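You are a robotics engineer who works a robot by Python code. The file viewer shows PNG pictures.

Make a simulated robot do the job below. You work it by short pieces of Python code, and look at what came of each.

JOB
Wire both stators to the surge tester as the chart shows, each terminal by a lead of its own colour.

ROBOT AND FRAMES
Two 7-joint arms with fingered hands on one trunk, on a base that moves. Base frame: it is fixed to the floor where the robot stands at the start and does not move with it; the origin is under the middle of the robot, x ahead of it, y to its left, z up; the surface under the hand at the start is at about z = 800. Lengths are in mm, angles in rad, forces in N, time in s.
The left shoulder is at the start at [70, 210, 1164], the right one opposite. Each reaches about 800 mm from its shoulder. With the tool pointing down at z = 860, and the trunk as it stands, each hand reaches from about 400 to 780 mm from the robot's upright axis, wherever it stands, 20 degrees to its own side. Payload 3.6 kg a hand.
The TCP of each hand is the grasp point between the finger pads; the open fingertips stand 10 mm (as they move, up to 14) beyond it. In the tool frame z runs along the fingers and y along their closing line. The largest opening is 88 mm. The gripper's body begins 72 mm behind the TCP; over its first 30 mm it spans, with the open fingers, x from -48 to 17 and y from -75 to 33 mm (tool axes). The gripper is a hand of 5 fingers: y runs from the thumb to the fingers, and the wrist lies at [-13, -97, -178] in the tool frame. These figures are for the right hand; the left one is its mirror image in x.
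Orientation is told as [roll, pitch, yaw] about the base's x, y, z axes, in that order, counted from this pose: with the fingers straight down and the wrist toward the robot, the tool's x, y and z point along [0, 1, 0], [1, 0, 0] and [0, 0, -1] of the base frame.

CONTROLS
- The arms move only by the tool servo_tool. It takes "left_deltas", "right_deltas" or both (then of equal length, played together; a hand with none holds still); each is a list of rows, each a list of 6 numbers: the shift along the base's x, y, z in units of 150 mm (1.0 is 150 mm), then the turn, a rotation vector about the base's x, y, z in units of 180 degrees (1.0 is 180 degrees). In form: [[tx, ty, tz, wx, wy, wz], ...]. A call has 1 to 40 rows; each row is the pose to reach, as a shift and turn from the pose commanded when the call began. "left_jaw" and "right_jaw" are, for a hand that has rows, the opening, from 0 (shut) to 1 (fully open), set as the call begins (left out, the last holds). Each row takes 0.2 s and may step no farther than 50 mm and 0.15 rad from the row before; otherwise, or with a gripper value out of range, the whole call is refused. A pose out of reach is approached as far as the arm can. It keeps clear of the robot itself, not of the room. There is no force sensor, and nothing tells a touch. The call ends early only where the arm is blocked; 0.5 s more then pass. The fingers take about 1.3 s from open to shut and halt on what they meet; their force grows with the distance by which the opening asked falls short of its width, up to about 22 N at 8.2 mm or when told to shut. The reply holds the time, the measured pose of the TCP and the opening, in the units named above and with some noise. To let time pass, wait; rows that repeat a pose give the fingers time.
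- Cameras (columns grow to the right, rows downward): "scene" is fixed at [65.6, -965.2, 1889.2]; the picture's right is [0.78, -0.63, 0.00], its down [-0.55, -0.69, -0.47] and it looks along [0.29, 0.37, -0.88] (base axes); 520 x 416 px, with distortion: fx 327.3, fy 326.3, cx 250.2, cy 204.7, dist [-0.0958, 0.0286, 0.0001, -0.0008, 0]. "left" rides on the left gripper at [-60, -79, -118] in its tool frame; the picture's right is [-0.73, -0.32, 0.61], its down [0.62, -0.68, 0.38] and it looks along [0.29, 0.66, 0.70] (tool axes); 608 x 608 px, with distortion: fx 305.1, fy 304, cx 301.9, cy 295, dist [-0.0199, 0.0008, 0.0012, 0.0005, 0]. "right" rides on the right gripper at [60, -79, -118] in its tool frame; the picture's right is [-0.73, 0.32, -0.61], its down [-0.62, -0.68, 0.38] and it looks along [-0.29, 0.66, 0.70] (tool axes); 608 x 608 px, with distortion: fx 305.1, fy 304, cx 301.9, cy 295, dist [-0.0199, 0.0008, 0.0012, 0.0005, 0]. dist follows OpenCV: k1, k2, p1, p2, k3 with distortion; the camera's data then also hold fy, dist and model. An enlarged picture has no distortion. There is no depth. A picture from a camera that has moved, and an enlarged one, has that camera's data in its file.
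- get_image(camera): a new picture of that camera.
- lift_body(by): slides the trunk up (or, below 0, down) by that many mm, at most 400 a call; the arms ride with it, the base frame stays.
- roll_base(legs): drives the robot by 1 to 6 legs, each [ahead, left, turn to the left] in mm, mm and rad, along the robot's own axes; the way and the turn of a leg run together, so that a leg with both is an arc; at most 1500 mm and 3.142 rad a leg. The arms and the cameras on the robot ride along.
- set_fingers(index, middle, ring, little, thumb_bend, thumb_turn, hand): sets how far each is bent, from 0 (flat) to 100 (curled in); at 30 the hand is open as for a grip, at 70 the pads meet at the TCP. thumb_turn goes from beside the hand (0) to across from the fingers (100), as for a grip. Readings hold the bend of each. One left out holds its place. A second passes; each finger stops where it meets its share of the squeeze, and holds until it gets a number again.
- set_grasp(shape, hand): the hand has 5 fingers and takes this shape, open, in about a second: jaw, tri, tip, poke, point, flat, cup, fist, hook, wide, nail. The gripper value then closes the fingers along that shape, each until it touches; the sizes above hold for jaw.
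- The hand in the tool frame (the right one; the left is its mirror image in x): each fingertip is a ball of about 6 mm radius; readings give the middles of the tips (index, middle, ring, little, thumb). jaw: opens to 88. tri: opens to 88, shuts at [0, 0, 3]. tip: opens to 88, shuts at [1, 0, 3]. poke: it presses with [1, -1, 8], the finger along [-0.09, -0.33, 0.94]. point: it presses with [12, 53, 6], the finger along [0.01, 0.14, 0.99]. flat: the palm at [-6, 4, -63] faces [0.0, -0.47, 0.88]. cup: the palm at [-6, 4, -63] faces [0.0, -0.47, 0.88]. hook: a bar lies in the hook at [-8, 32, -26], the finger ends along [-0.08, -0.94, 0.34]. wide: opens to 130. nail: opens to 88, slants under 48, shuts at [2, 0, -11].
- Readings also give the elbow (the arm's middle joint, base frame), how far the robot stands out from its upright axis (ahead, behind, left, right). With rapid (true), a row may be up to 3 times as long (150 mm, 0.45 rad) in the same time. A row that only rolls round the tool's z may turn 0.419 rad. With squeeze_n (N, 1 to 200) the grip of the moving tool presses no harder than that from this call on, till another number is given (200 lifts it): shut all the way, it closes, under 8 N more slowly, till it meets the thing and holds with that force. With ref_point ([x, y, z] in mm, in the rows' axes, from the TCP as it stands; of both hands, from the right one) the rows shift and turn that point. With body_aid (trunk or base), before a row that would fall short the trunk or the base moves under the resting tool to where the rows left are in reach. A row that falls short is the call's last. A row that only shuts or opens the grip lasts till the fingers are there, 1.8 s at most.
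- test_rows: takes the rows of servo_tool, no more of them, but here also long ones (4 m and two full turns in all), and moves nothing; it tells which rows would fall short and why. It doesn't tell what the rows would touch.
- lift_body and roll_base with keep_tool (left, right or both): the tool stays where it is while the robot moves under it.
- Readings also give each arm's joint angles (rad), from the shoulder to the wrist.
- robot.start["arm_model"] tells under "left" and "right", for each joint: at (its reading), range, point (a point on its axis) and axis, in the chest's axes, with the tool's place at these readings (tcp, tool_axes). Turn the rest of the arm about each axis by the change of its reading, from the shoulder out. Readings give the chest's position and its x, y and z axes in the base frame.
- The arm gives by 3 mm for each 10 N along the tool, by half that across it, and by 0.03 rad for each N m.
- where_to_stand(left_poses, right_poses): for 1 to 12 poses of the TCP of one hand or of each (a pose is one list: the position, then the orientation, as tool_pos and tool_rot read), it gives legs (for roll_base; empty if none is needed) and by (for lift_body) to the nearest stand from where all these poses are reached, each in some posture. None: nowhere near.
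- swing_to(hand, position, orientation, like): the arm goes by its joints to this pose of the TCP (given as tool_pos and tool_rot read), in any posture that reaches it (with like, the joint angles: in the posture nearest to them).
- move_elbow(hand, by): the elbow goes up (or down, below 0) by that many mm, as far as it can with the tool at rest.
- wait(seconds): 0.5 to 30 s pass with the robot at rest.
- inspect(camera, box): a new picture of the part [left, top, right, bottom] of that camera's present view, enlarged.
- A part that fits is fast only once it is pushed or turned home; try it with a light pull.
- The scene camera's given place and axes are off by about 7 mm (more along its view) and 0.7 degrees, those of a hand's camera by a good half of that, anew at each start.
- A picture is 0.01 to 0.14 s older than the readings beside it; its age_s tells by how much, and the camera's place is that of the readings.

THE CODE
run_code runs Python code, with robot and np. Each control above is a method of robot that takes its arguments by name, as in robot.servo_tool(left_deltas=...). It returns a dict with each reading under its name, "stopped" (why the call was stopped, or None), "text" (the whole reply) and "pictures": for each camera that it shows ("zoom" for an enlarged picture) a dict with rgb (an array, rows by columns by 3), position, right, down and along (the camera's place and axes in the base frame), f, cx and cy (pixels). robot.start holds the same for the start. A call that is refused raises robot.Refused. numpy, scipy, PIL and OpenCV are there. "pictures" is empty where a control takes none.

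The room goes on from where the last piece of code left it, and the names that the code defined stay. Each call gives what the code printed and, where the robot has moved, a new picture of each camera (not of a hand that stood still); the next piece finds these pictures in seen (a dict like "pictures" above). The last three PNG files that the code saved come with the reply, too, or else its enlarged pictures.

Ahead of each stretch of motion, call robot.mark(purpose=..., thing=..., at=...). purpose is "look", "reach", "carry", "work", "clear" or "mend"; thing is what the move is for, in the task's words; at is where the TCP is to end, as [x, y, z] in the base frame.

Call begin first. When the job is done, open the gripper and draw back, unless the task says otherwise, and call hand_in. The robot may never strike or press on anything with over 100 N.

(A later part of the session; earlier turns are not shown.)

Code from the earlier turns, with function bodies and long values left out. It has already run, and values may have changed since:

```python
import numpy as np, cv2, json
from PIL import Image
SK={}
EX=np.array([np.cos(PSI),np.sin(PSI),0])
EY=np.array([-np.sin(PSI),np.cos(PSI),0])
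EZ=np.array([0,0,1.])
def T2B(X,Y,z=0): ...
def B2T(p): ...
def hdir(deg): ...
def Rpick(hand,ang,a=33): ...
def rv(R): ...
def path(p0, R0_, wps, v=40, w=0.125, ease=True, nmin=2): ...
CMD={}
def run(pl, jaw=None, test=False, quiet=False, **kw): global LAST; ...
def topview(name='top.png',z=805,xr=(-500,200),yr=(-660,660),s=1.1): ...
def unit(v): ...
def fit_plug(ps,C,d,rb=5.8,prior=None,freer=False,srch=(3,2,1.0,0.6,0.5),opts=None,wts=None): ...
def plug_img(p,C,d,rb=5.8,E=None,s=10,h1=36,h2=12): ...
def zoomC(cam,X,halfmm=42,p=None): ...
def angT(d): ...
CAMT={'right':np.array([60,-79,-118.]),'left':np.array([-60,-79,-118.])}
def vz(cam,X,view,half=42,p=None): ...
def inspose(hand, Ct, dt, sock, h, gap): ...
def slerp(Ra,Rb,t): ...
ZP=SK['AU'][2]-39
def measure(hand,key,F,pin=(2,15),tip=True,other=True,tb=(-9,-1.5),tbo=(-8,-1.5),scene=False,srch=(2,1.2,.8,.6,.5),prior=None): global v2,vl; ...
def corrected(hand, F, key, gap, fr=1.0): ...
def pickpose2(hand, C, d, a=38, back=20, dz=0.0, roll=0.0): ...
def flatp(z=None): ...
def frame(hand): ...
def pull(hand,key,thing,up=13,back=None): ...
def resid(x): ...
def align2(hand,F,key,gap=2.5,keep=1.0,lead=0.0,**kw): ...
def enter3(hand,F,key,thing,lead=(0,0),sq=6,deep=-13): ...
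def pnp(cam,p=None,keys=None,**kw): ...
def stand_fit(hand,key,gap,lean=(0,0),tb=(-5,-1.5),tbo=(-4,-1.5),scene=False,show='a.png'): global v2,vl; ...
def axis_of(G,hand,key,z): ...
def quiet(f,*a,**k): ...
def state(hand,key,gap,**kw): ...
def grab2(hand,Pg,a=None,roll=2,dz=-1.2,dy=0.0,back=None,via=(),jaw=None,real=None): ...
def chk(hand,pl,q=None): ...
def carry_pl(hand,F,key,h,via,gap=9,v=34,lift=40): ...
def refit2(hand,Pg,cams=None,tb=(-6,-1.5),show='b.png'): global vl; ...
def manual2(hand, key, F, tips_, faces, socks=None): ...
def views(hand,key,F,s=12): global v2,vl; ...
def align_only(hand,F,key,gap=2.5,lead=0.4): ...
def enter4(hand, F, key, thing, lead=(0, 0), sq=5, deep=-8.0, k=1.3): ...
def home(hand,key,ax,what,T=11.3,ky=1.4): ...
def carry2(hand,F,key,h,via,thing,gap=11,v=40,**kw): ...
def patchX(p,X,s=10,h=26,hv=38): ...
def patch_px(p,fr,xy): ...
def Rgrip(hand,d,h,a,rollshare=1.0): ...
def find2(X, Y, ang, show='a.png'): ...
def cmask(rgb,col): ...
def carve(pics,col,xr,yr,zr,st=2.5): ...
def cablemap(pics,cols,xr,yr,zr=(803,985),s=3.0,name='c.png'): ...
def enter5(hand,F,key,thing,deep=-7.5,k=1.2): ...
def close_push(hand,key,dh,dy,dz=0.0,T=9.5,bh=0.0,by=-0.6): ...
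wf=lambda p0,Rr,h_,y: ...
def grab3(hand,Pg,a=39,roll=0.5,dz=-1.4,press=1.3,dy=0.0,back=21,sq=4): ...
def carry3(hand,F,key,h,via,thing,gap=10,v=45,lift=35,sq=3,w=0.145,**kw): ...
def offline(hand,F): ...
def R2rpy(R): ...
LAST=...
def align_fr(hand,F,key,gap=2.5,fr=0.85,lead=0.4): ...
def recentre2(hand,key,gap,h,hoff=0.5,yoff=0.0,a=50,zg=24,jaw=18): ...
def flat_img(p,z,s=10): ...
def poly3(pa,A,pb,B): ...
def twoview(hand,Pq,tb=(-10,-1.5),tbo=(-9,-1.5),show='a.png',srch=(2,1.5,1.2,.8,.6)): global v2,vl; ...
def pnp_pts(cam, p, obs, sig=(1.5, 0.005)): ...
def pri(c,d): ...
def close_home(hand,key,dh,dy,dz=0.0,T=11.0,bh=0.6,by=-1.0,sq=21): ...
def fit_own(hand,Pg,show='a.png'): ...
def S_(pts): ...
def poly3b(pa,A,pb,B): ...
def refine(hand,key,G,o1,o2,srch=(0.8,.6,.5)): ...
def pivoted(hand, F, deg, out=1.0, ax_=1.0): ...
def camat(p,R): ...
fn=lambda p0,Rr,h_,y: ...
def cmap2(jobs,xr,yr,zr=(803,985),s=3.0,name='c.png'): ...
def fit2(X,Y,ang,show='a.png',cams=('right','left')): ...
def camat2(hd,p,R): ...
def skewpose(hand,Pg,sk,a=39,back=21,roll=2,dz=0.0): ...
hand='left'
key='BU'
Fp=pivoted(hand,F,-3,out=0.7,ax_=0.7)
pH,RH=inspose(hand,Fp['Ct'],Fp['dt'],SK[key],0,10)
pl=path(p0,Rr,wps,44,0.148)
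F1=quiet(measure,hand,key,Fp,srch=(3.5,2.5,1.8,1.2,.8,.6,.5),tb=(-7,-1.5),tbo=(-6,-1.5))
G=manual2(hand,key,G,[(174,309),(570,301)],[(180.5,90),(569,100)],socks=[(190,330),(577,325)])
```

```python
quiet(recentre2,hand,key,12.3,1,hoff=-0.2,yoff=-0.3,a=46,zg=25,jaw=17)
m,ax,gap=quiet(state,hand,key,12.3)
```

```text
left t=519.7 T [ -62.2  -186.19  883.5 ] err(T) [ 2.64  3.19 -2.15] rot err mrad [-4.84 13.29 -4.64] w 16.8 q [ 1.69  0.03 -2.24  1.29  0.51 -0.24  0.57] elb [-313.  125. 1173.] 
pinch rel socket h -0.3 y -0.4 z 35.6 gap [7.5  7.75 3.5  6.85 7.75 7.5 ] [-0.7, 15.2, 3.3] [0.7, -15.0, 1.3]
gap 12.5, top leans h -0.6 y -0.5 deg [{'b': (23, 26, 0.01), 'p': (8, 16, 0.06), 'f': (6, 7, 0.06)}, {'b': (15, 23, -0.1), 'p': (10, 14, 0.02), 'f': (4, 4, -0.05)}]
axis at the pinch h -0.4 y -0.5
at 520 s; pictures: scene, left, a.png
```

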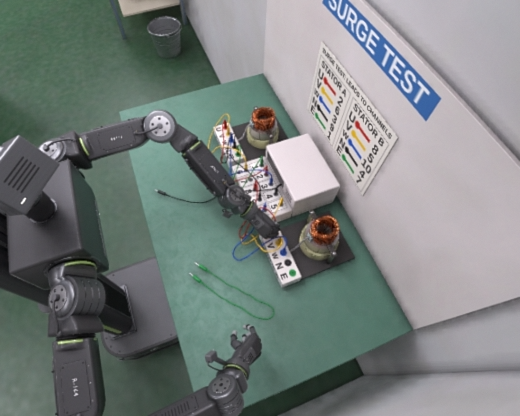

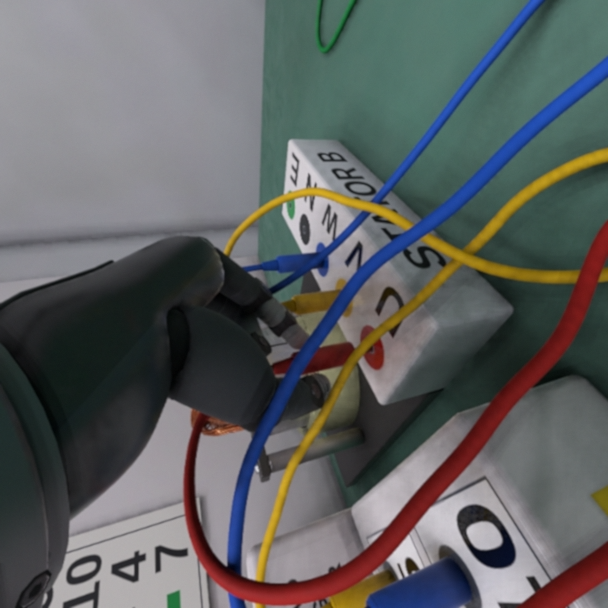

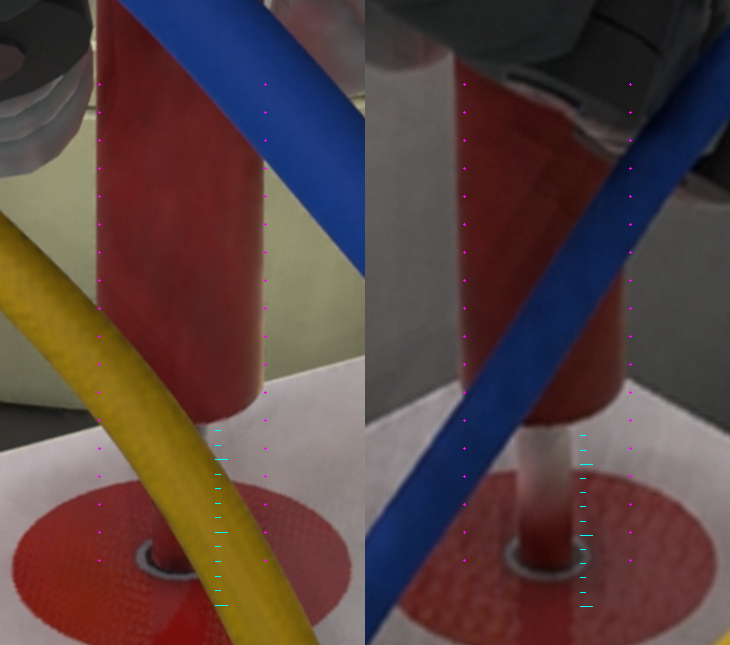

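```python
m,ax,gap=close_push(hand,key,0.5,0.0,0.0,T=11.5,bh=0.6,by=-0.5)
```

```text
left t=521.7 T [ -61.74 -187.62  875.8 ] err(T) [2.01 1.24 1.65] rot err mrad [-6.08 12.63 -6.64] w 3.7 q [ 1.66  0.03 -2.23  1.27  0.49 -0.24  0.56] elb [-309.  121. 1166.] 
pinch rel socket h 0.0 y -0.1 z 27.6 gap [ 5.95  5.9   3.1  -0.05  7.65  7.7 ] [-2.1, 8.1, 3.2] [1.2, -9.5, 2.1]
gap 5.8, top leans h 1.9 y -0.1 deg [{'b': (21, 24, -0.0), 'f': (7, 8, -0.05)}, {'b': (11, 20, -0.06), 'f': (8, 8, 0.03)}]
axis at the pinch h 1.0 y -0.1
at 522 s; pictures: scene, left, a.png
```

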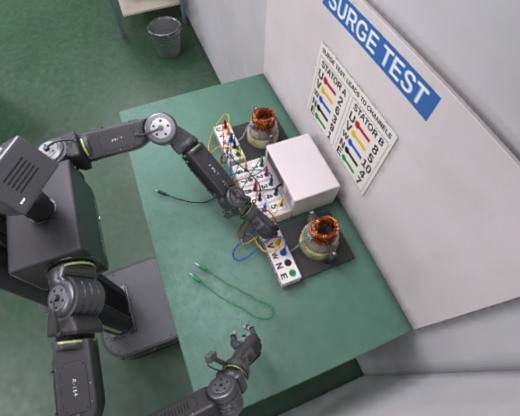

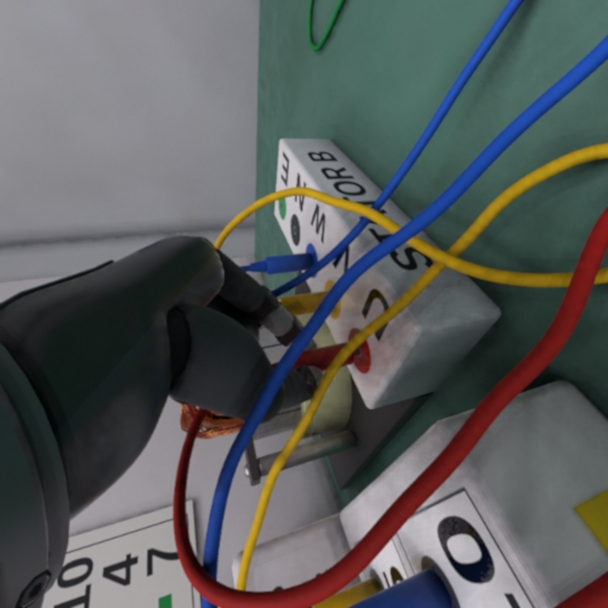

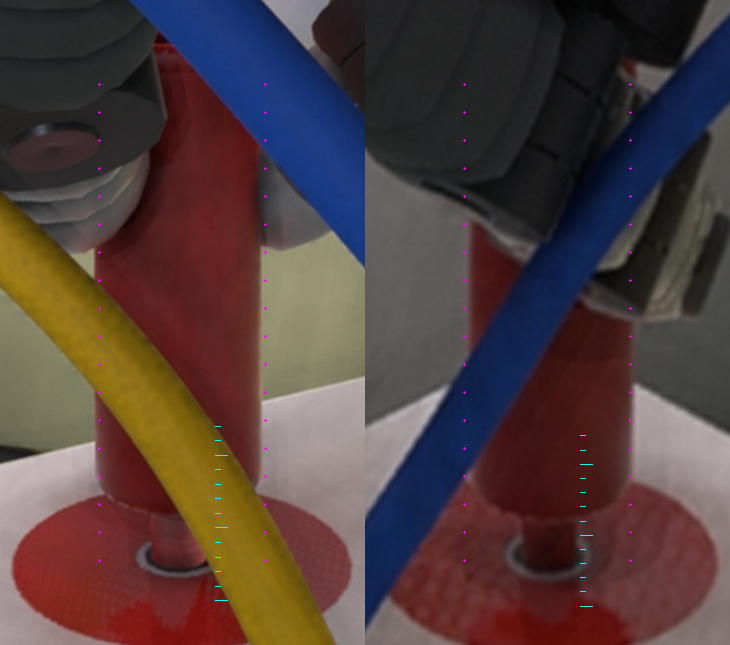

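```python
p0,Rr=CMD[hand]; h_,y=frame(hand)
quiet(run,{hand:[(p0+f*(-11.5*EZ-0.7*y+0.3*h_),Rr) for f in (0.34,0.69,1.0)]},squeeze_n=21)
m,ax,gap=quiet(state,hand,key,1)
```

```text
left t=522.7 T [ -63.03 -186.88  868.7 ] err(T) [0.43 1.27 6.05] rot err mrad [-9.82 10.64 -7.64] w 1.9 q [ 1.62  0.04 -2.21  1.25  0.46 -0.24  0.56] elb [-313.  124. 1154.] 
pinch rel socket h -0.5 y -0.1 z 19.6 gap [1.15 0.4  7.75 7.15 7.3  6.25] [-1.0, 8.2, 4.2] [3.2, -8.4, 2.8]
gap -0.6, top leans h 1.3 y 0.1 deg [{'b': (17, 18, -0.03), 'f': (6, 8, 0.07)}, {'b': (8, 14, -0.02), 'f': (2, 7, -0.15)}]
axis at the pinch h 0.6 y -0.0
at 523 s; pictures: scene, left, a.png
```

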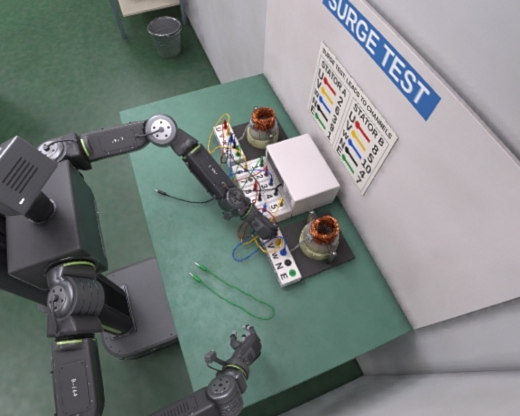

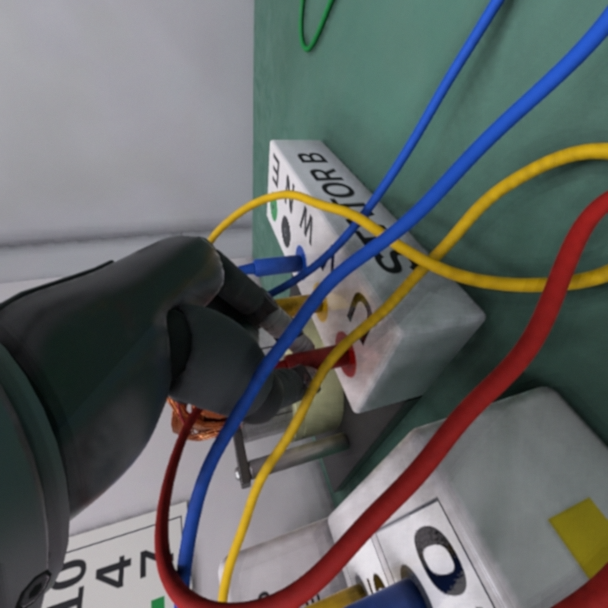

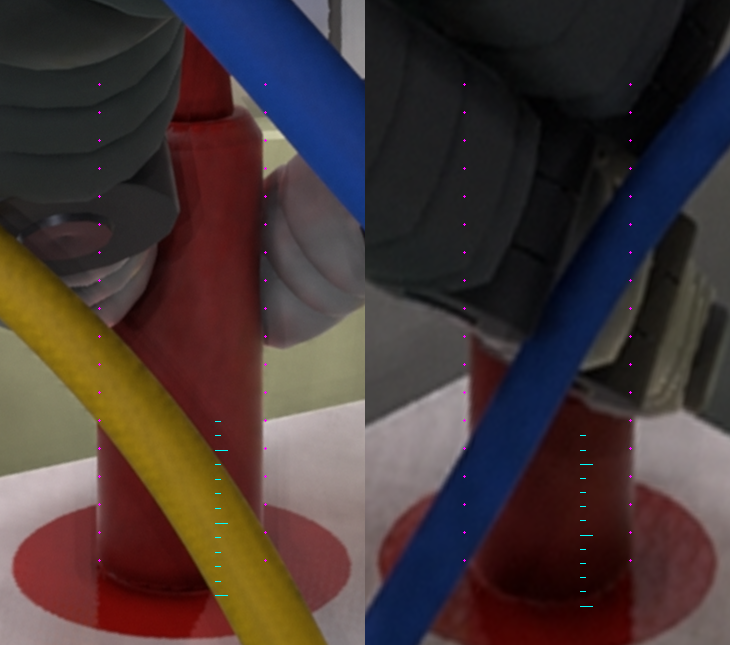

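```python
h_,y=frame(hand)
m=quiet(pull,hand,key,'red plug in stator B terminal U',up=10,back=0.7*y)
pO,RO=T2B(-260,250,985),Rpick('left',253,40); p0,Rr=CMD['left']
wl=[(p0-28*h_+8*EZ,Rr),(T2B(-135,-175,955),slerp(Rr,RO,0.06)),(T2B(-215,30,990),slerp(Rr,RO,0.5)),(pO,RO)]
plL=[(p0,Rr)]+path(p0,Rr,wl,44,0.14); print(len(plL),chk('left',plL)); print(run({'left':plL},test=True))
for p,R in plL[:8]: print(B2T(p).round(),'cam',B2T(p+R@CAMT['left']).round())
topview(z=ZP,xr=(-490,-150),yr=(-100,300),s=2.0)
```

```text
left t=523.9 T [ -61.64 -186.96  871.1 ] err(T) [ 1.81  1.89 -1.55] rot err mrad [-4.55 14.25 -5.64] w 1.9 q [ 1.65  0.04 -2.22  1.26  0.48 -0.24  0.56] elb [-315.  124. 1163.] 
pinch rel socket h 0.5 y 0.0 z 22.9 gap [-0.15  7.55  6.9   7.4   6.25  5.1 ] [-1.9, 8.2, 5.6] [0.0, -10.7, 3.3]
18 (array([0.53, 0.58, 0.64, 0.66, 0.66, 0.65, 0.54, 0.45, 0.38, 0.34, 0.33, 0.34, 0.37, 0.41, 0.48, 0.56, 0.56, 0.52]), array([ 1.08,  1.6 , -1.23,  1.86,  2.34, -0.84, -0.16]))
18 rows: every row is in reach
True
[ -63. -189.  873.] cam [-190. -112.  916.]
[ -84. -190.  877.] cam [-211. -113.  920.]
[-113. -186.  908.] cam [-240. -112.  953.]
[-130. -180.  947.] cam [-258. -108.  994.]
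[-143. -160.  963.] cam [-271.  -93. 1016.]
[-156. -131.  972.] cam [-284.  -69. 1033.]
[-171.  -95.  980.] cam [-297.  -38. 1048.]
[-186.  -55.  985.] cam [-309.   -3. 1061.]
at 524 s; pictures: scene, left, c.png, top.png
```

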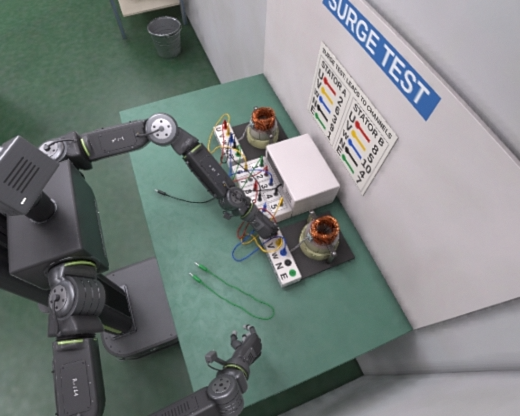

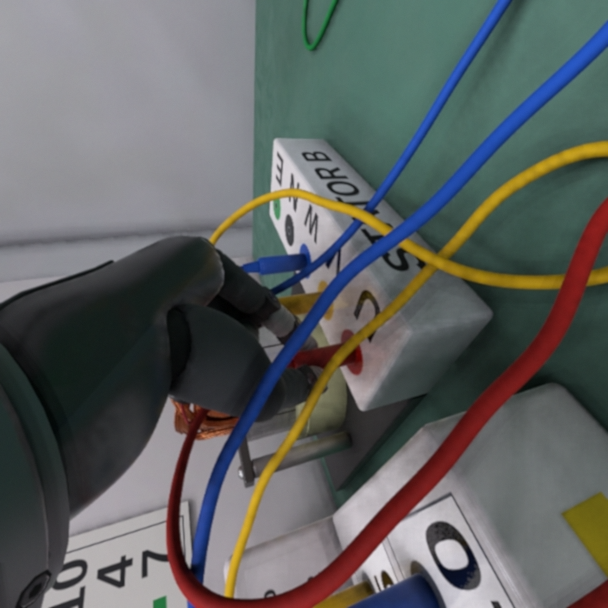

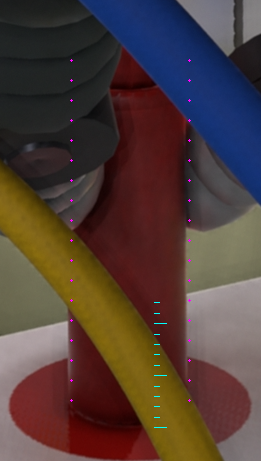

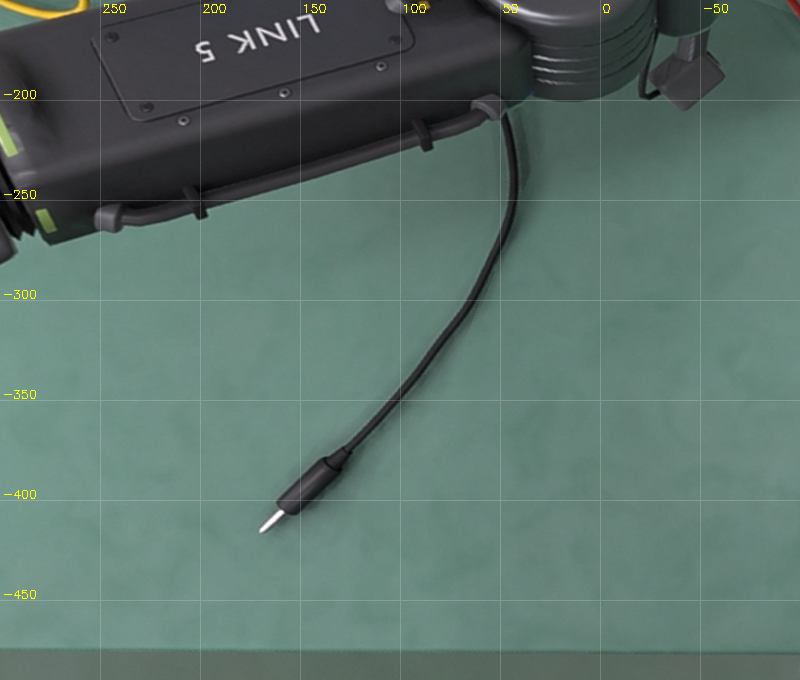

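```python
robot.mark(purpose='clear',thing='red plug in stator B terminal U',at=pO.round().tolist())
run({'left':plL},jaw={'left':19/88},squeeze_n=8)
hand='right'; vl=quiet(pnp,'left'); v2=quiet(pnp,'right')
C0=T2B(-405,158,ZP); d0=hdir(136); ps=[zoomC('scene',C0-10*d0),vz('left',C0-10*d0,vl,45)]
G=fit_plug(ps,C0,d0,rb=5.9,prior=flatp(),srch=(1.5,1.0,.8,.6)); print(B2T(G['C']),round(angT(G['d']),1),G['info']); Pg=(G['C'],G['d'])
Image.fromarray(np.vstack([plug_img(q,G['C'],G['d'],5.9,E,h1=45,h2=12) for q,E in zip(ps,G['E'])])).save('a.png')
pG,RG=pickpose2(hand,*Pg,a=39,back=21,roll=1); p0,Rr=CMD[hand]
wr=[(T2B(-300,-180,950),slerp(Rr,RG,0.45)),(T2B(-370,90,895),slerp(Rr,RG,0.92)),(pG+45*EZ,RG)]
pl=path(p0,Rr,wr,47,0.14); print(len(pl),chk(hand,pl+[(pG,RG)])); print(run({hand:pl+[(pG+20*EZ,RG),(pG-2*EZ,RG)]},test=True))
c2=T2B(-100,-200,880); pR2=vz('right',c2,v2,150); pL2=vz('left',c2,vl,150); pS2=zoomC('scene',c2,150)
cmap2([([pR2,pL2,pS2],['blue','yellow','red'],(-260,0),(-300,20))],(-260,20),(-360,60),s=2.5)
```

```text
left t=529.3 T [-259.43  252.65  984.6 ] err(T) [ 0.57  2.65 -0.4 ] rot err mrad [-6.85 -1.33  4.67] w 18.2 q [ 1.93  1.61 -2.07  1.85  2.32 -0.86 -0.17] elb [-608.  441. 1151.] 


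[-403.38  156.57  806.91] 133.8 [{'b': (56, 56, 0.01), 'p': (13, 26, -0.24), 'f': (8, 8, 0.08), 't': (3, 3, -0.06)}, {'b': (56, 56, 0.06), 'p': (14, 28, -0.3), 'f': (4, 8, -0.27), 't': (3, 3, -0.02)}]
16 (array([0.54, 0.5 , 0.42, 0.35, 0.29, 0.24, 0.21, 0.19, 0.2 , 0.22, 0.27, 0.34, 0.43, 0.54, 0.59, 0.56, 0.56]), array([ 0.94,  0.16, -1.66,  1.75,  0.7 , -0.64,  1.24]))
18 rows: every row is in reach
True
at 529 s; pictures: scene, left, a.png, c.png
```

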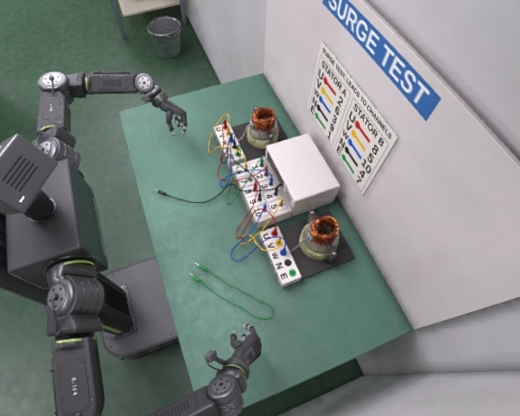

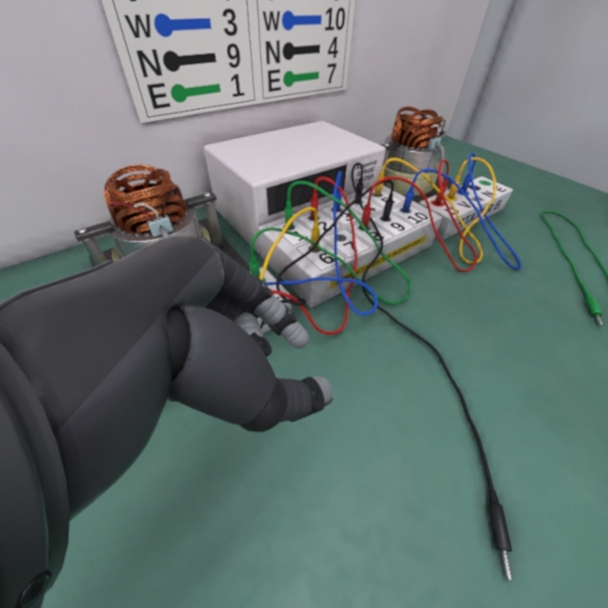

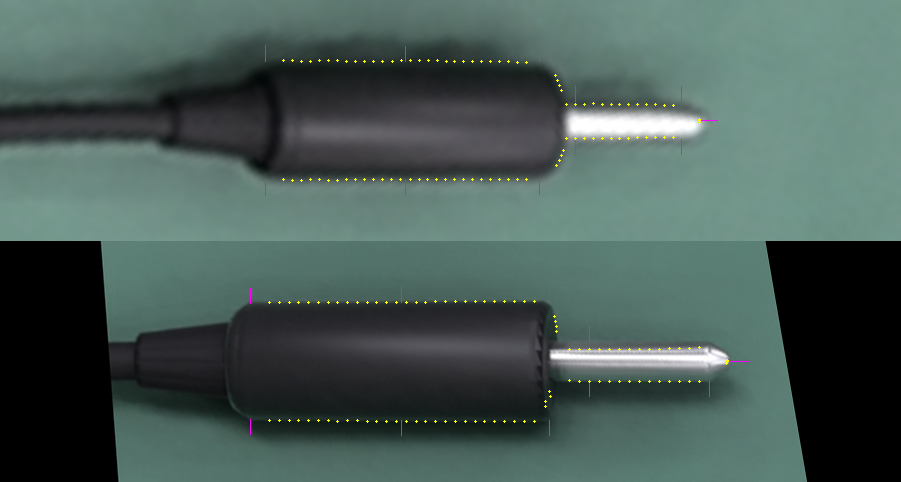

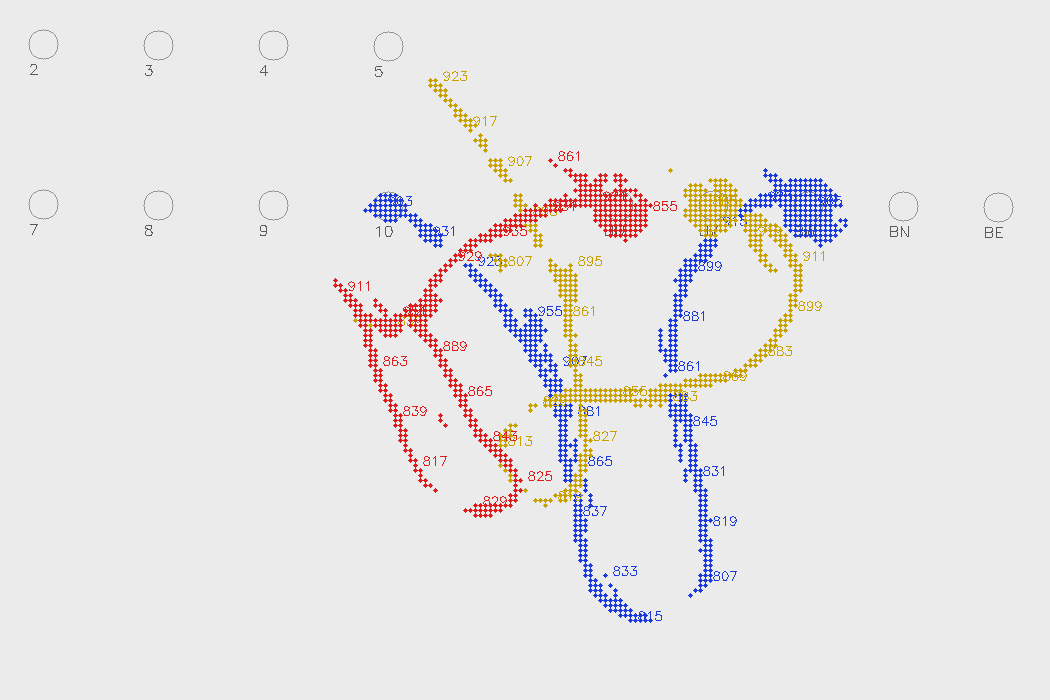

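```python
robot.mark(purpose='reach',thing='free plug of the black lead from channel 4',at=pG.round().tolist())
run({hand:pl},jaw={hand:19/88},squeeze_n=8)
Pg2=refit2(hand,Pg,cams=['left'])
```

```text
right t=533.9 T [-385.93  142.19  853.5 ] err(T) [ 1.4   1.92 -0.19] rot err mrad [-3.62  3.3  -0.74] w 19.8 q [ 1.26  0.11 -1.86  1.84  0.67 -0.56  1.62] elb [-330. -295. 1058.] 
right774 ['AU', 'AV', 'AW', 'AN'] mean off [ 1.02 -1.71  0.  ]
  pnp shift T [-0.36  0.74 -0.16] rot [1.37 0.98 1.94] res 0.08
left775 ['2', '5', '7', '8', '9', '10', 'BU', 'BN', 'BE'] mean off [0.8 0.1 0. ]
  pnp shift T [ 0.86  0.09 -0.31] rot [-1.78  2.66 -1.29] res 0.1
fit [-402.56  155.81  806.75] 133.8 pitch 0.2 [{'b': (4, 5, 0.06), 'p': (14, 28, -0.36), 'f': (8, 8, 0.02)}, {'b': (50, 50, 0.02), 'p': (14, 28, -0.34), 'f': (2, 8, 0.44)}]
at 534 s; pictures: scene, right, b.png
```

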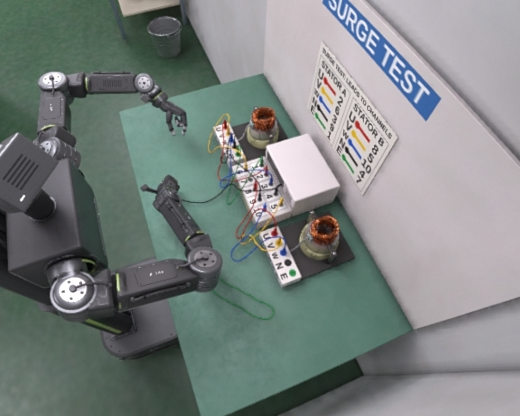

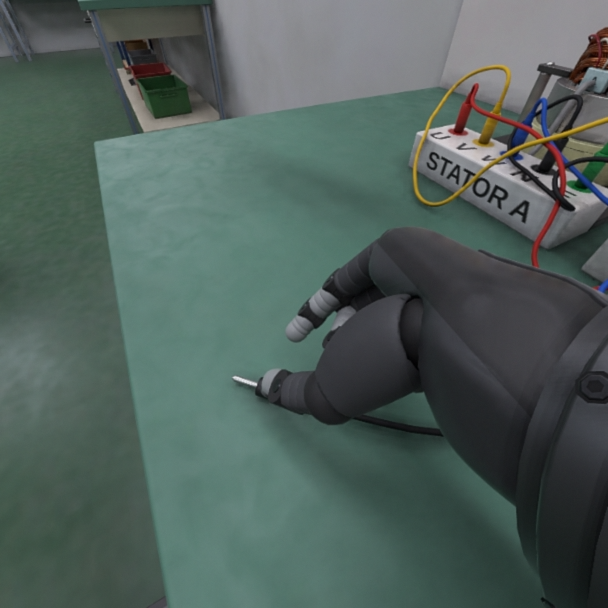

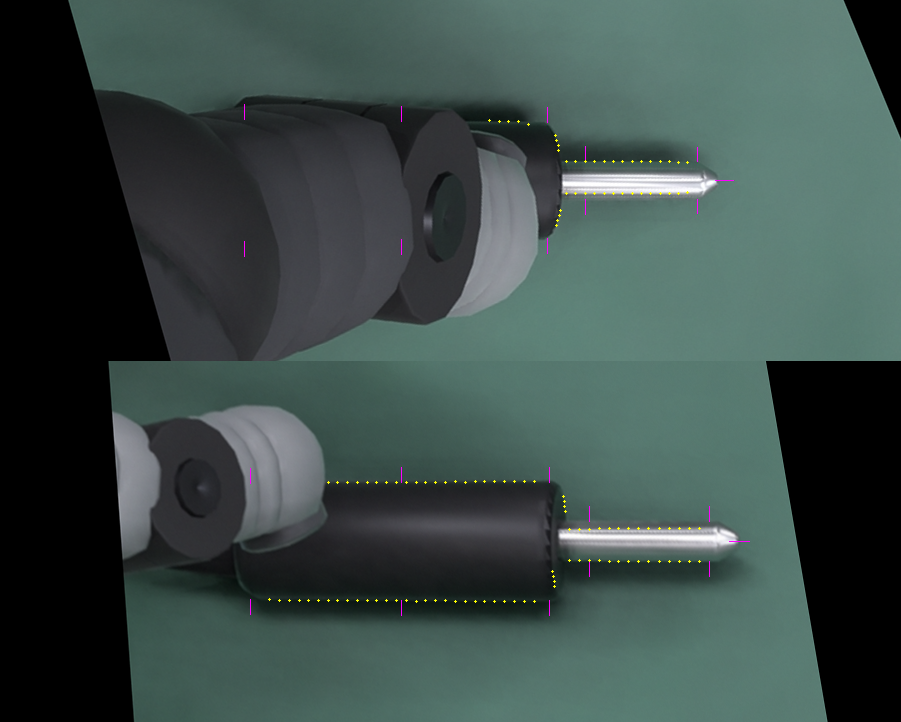

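```python
Pg2=(Pg2[0]*[1,1,0]+ZP*EZ,unit(Pg2[1]*[1,1,0]))
pG,RG=pickpose2(hand,*Pg2,a=38,back=22,roll=0.5,dz=-2.8); p0,Rr=CMD[hand]
pl=path(p0,Rr,[(pG+14*EZ,RG)],v=24,w=0.12,ease=False)+[(pG+5*EZ,RG),(pG,RG)]
run({hand:pl}); print(LAST[hand+'_fingertips'][0],LAST[hand+'_fingertips'][4])
run({hand:[(pG-0.6*EZ,RG)]*2},jaw={hand:0},squeeze_n=4)
F=quiet(twoview,hand,Pg2,tb=(-10,-1.5),tbo=(-8,-1.5))
for i in (0,4): print(B2T(F['pt']+F['Rt']@np.array(LAST[hand+'_fingertips'][i])))
```

```text
right t=535.4 T [-382.97  136.95  809.6 ] err(T) [ 2.85 -1.88  3.61] rot err mrad [ 2.74 -6.15 -1.94] w 21.1 q [ 1.16  0.12 -1.88  1.75  0.56 -0.52  1.58] elb [-342. -296. 1027.] 
[0.8, 14.1, 3.1] [1.4, -16.1, 1.9]
right t=536.3 T [-382.8   138.68  808.2 ] err(T) [ 3.03 -0.15  2.81] rot err mrad [ 3.6  -7.95 -2.94] w 19.2 q [ 1.15  0.12 -1.88  1.75  0.56 -0.52  1.58] elb [-343. -293. 1025.] 
[-401.    157.57  806.52] 131.5 -2.7 [{'b': (18, 18, 0.06), 'p': (13, 28, -0.06), 'f': (8, 8, -0.01)}, {'b': (14, 14, 0.1), 'p': (6, 28, -0.46), 'f': (2, 8, 0.5)}]
in hand [18.25  1.49 17.35] [0.76 0.04 0.65] y at pinch 0.7 [1.5, 10.9, 2.6] [3.6, -9.9, 1.6]
  grip 23.0 behind the face, off the line -0.8
[-378.79  148.02  807.82]
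[-394.51  134.36  809.93]
at 536 s; pictures: scene, right, a.png
```

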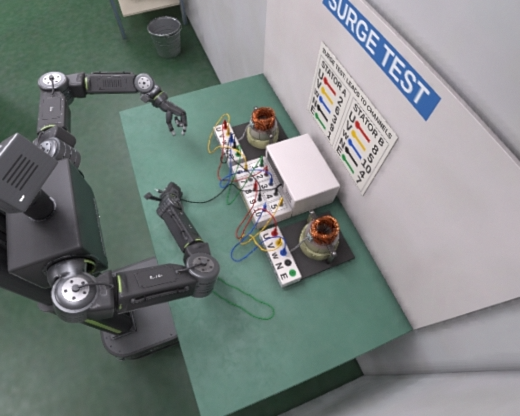

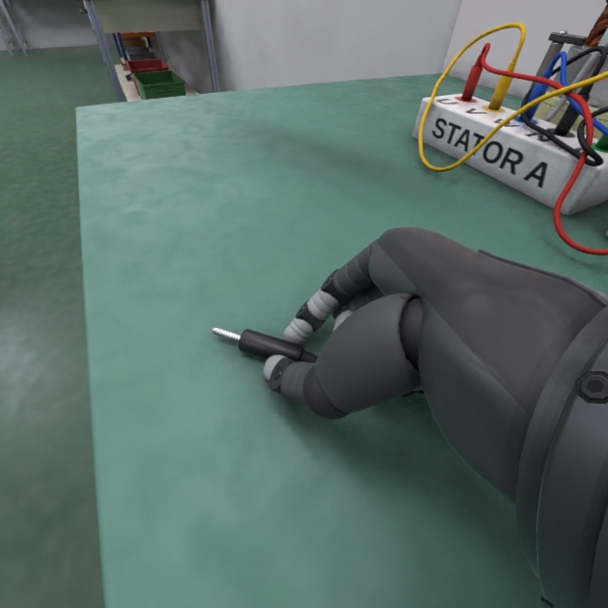

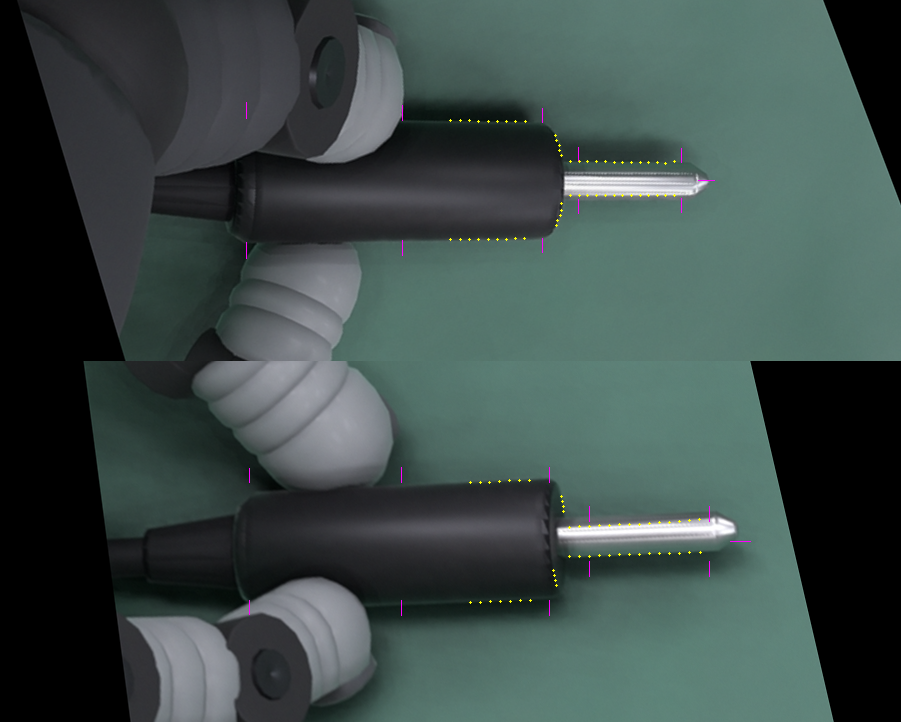

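```python
key='BN'
ps=[vz(hand,F['C']-6*F['d'],v2,40),vz('left',F['C']-8*F['d'],vl,35)]
G=fit_plug(ps,F['C'],hdir(133.5),rb=5.9,opts=[dict(tb=(-14,-1.5),tip=False,pin=None),dict(tb=(-16,-1.5),tip=False,pin=None)],prior=lambda c,dd:np.array([dd[2]/0.02]),srch=(1.0,.7,.5))
G.update(Ct=F['Rt'].T@(G['C']-F['pt']),dt=F['Rt'].T@G['d'],pt=F['pt'],Rt=F['Rt']); print(B2T(G['C']),angT(G['d']),G['Ct'],G['dt']); offline(hand,G); F=G
Fp=pivoted(hand,F,-4,out=2.0,ax_=0.5)
p0,Rr=CMD[hand]; pH,RH=inspose(hand,Fp['Ct'],Fp['dt'],SK[key],0,11); print(B2T(pH),np.degrees(np.linalg.norm(rv(RH@Rr.T))))
p1=p0+4*EZ
wps=[(p1+32*EZ+3*EX-3*EY,slerp(Rr,RH,0.06)),(T2B(-300,-20,925),slerp(Rr,RH,0.42)),(T2B(-195,-225,958),slerp(Rr,RH,0.82)),(pH-38*EX+2*EY+32*EZ,RH),(pH,RH)]
pl=[(p1,Rr)]*2+path(p1,Rr,wps,47,0.148); print(len(pl),chk(hand,pl))
print([B2T(p+R@(F['Ct']+18*F['dt'])).round().tolist() for p,R in pl]); print(run({hand:pl},test=True))
```

```text
[-401.21  157.45  806.81] 133.5695290160674 [18.47  1.26 17.15] [0.79 0.   0.61]
  grip 23.0 behind the face, off the line 0.1
[ -67.11 -302.52  900.38] 102.65903459588336
18 (array([0.55, 0.56, 0.56, 0.56, 0.51, 0.42, 0.35, 0.3 , 0.25, 0.22, 0.21, 0.23, 0.28, 0.38, 0.52, 0.7 , 0.84, 0.89]), array([ 0.99,  1.02, -1.24,  1.62,  1.73, -0.33, -1.7 ]))
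[[-415.0, 171.0, 807.0], [-415.0, 171.0, 807.0], [-414.0, 169.0, 827.0], [-406.0, 155.0, 851.0], [-390.0, 123.0, 869.0], [-370.0, 83.0, 881.0], [-348.0, 43.0, 890.0], [-326.0, 1.0, 897.0], [-304.0, -41.0, 902.0], [-282.0, -84.0, 908.0], [-259.0, -127.0, 912.0], [-234.0, -170.0, 915.0], [-207.0, -211.0, 916.0], [-175.0, -249.0, 912.0], [-138.0, -280.0, 903.0], [-96.0, -300.0, 887.0], [-72.0, -302.0, 867.0], [-62.0, -301.0, 858.0]]
18 rows: every row is in reach
True
at 536 s; pictures: scene, 7242_zoom.png, 7244_zoom.png
```

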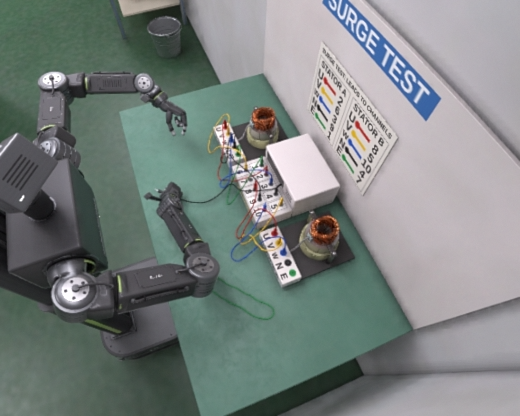

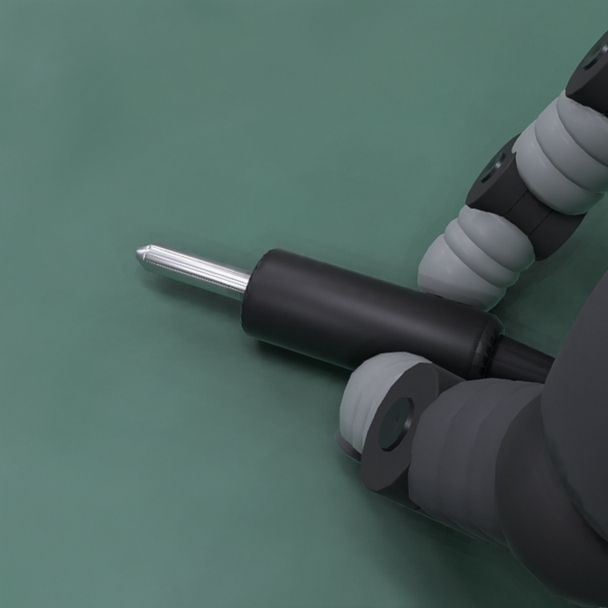

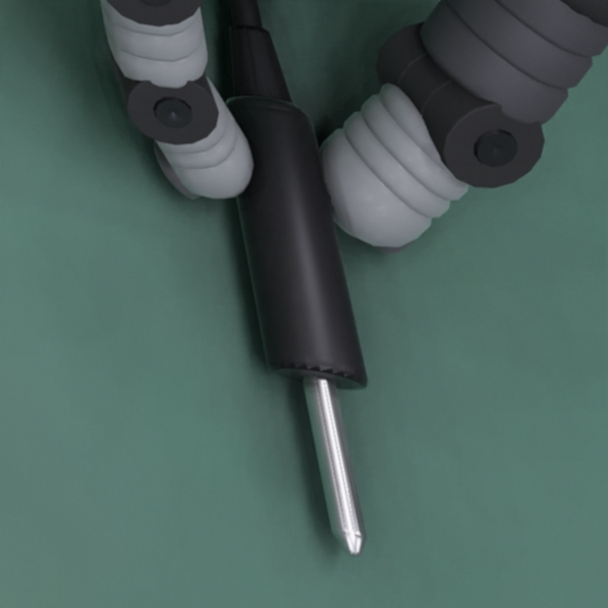

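```python
robot.mark(purpose='carry',thing='black plug from channel 4 to stator B terminal N',at=pH.round().tolist())
run({hand:pl}); print(LAST[hand+'_fingertips'][0],LAST[hand+'_fingertips'][4])
F1=quiet(measure,hand,key,Fp,srch=(3.5,2.5,1.8,1.2,.8,.6,.5),tb=(-7,-1.5),tbo=(-6,-1.5)); offline(hand,F1)
```

```text
right t=541.3 T [ -65.62 -302.98  898.4 ] err(T) [ 1.48 -0.46 -1.98] rot err mrad [0.06 0.17 1.18] w 0.1 q [ 1.59  0.99 -2.09  1.63  0.4   0.1  -0.08] elb [-430. -529. 1151.] 
[1.3, 3.1, 2.6] [-0.3, -4.7, 2.9]
in hand [22.15 -4.39 17.7 ] a 54.3 skew -7.7 [{'b': (4, 9, -0.11), 'p': (4, 7, -0.19), 'f': (2, 2, 0.1), 't': (3, 3, -0.02)}, {'p': (5, 11, 0.11), 'f': (4, 4, -0.01)}]
TIP-SOCKET X 3.86 Y -9.87 z 7.94 | lean X 19.9 Y -7.7 deg | face gap 24.64
  grip 25.1 behind the face, off the line -9.2
at 541 s; pictures: scene, right, a.png
```

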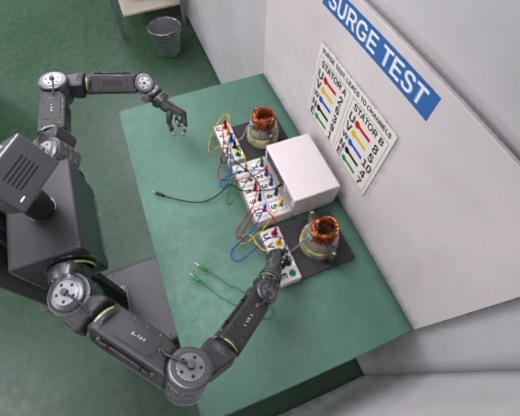

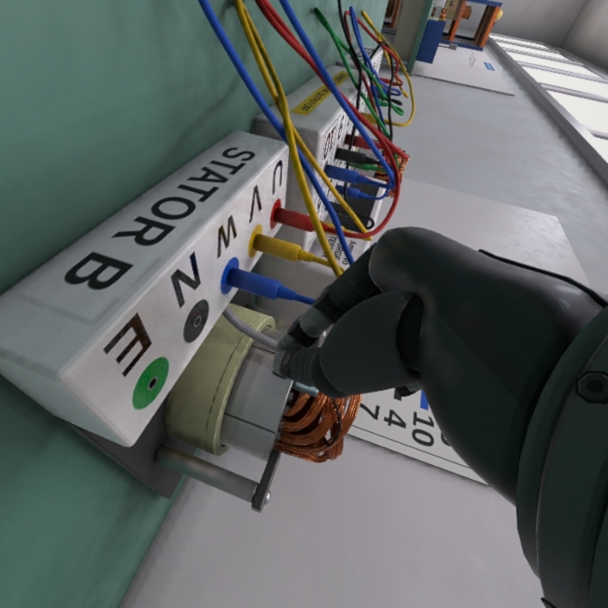

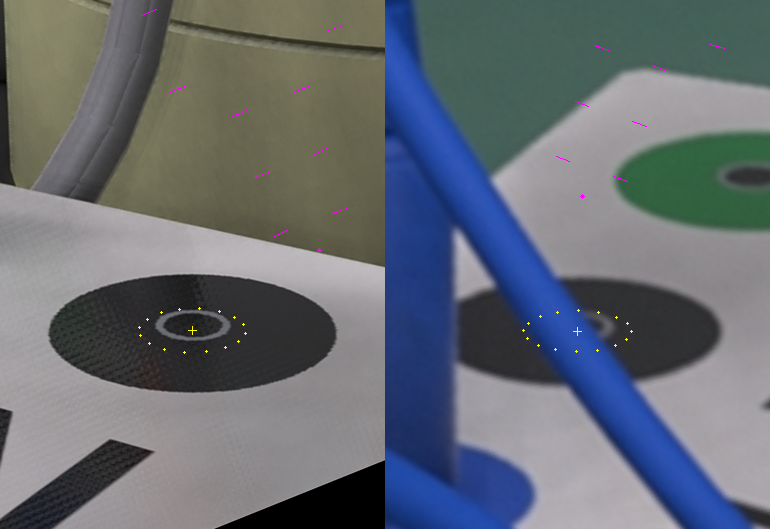

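```python
vl=quiet(pnp,'left')
topview(z=ZP,xr=(-490,-150),yr=(-100,300),s=2.0)
Image.fromarray(vz('left',T2B(-395,150,ZP),vl,60)['rgb']).save('a.png'); print(LAST['right_joint angles'])
```

```text
[1.595, 0.991, -2.093, 1.627, 0.403, 0.099, -0.084]
at 541 s; pictures: top.png, a.png
```

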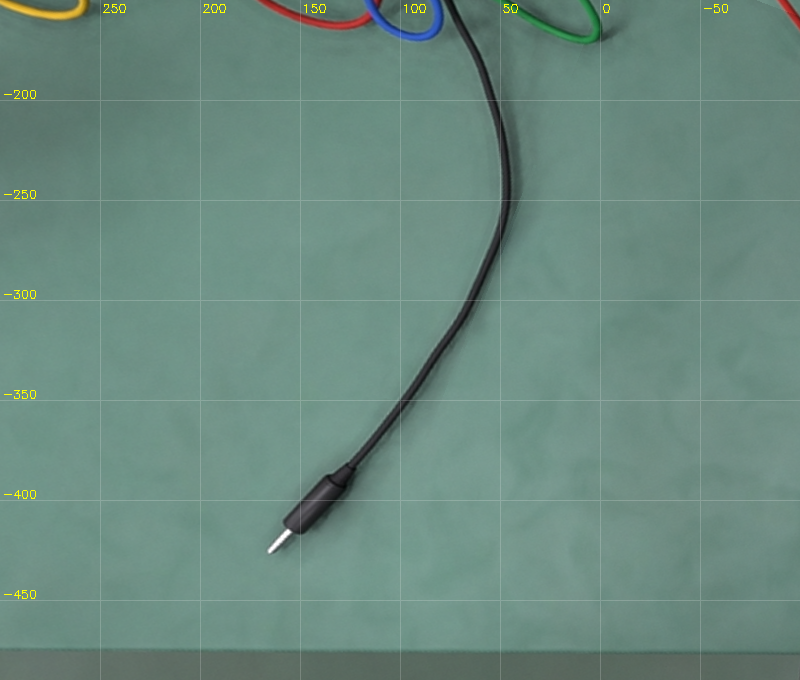

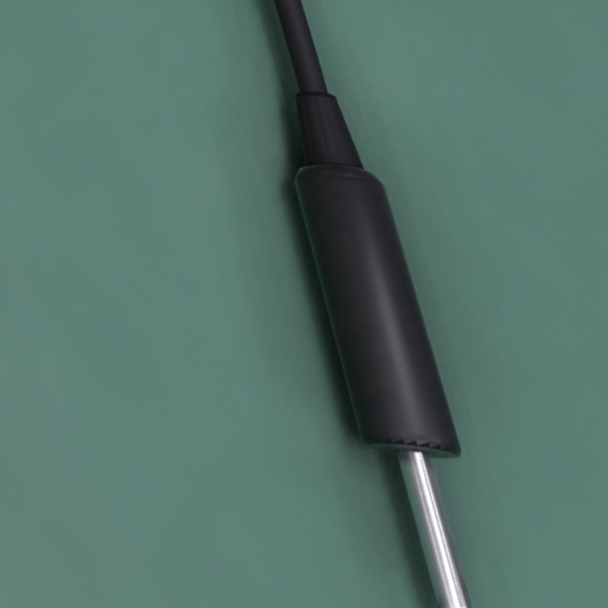

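```python
C0=T2B(-413.5,154.5,ZP); d0=hdir(137); ps=[zoomC('scene',C0-10*d0),vz('left',C0-10*d0,vl,45)]
G=fit_plug(ps,C0,d0,rb=5.9,prior=flatp(),opts=[{},dict(tip=False,pin=(2,10))],srch=(1.5,1.0,.8,.6)); print(B2T(G['C']),round(angT(G['d']),1),G['info']); Pg=(G['C'],G['d'])
pG,RG=pickpose2(hand,*Pg,a=39,back=20,roll=2); p0,Rr=CMD[hand]
wr=[(p0-38*EX+32*EZ,slerp(Rr,RG,0.03)),(T2B(-195,-225,958),slerp(Rr,RG,0.2)),(T2B(-300,-20,935),slerp(Rr,RG,0.6)),(T2B(-380,105,885),slerp(Rr,RG,0.95)),(pG+45*EZ,RG)]
pl=path(p0,Rr,wr,47,0.14); print(len(pl),chk(hand,pl+[(pG,RG)]))
if run({hand:pl+[(pG+20*EZ,RG),(pG-2*EZ,RG)]},test=True):
    robot.mark(purpose='mend',thing='slipped black plug on the bench',at=pG.round().tolist())
    run({hand:pl},jaw={hand:19/88},squeeze_n=8)
    Pg2=quiet(refit2,hand,Pg,cams=['left'])
```

```text
[-413.04  153.02  806.91] 136.7 [{'b': (56, 56, 0.01), 'p': (13, 26, -0.24), 'f': (8, 8, -0.02), 't': (3, 3, -0.13)}, {'b': (56, 56, 0.06), 'p': (9, 18, -0.36), 'f': (4, 8, -0.27)}]
16 (array([0.42, 0.18, 0.45, 0.33, 0.27, 0.24, 0.24, 0.26, 0.3 , 0.34, 0.38, 0.43, 0.48, 0.55, 0.58, 0.56, 0.56]), array([ 0.95,  0.16, -1.67,  1.75,  0.78, -0.63,  1.16]))
18 rows: every row is in reach
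right t=545.9 T [-393.33  138.44  854.5 ] err(T) [3.54 0.16 0.82] rot err mrad [-3.15 -2.76 -3.59] w 17.5 q [ 1.16  0.15 -1.75  1.85  0.79 -0.63  1.38] elb [-341. -301. 1032.] 
fit [-412.14  152.55  807.19] 136.6 pitch 0.4 [{'b': (7, 8, 0.01), 'p': (13, 28, -0.54), 'f': (8, 8, -0.08)}, {'b': (51, 55, -0.02), 'p': (14, 28, -0.34), 'f': (5, 8, 0.07)}]
at 546 s; pictures: scene, right, b.png
```

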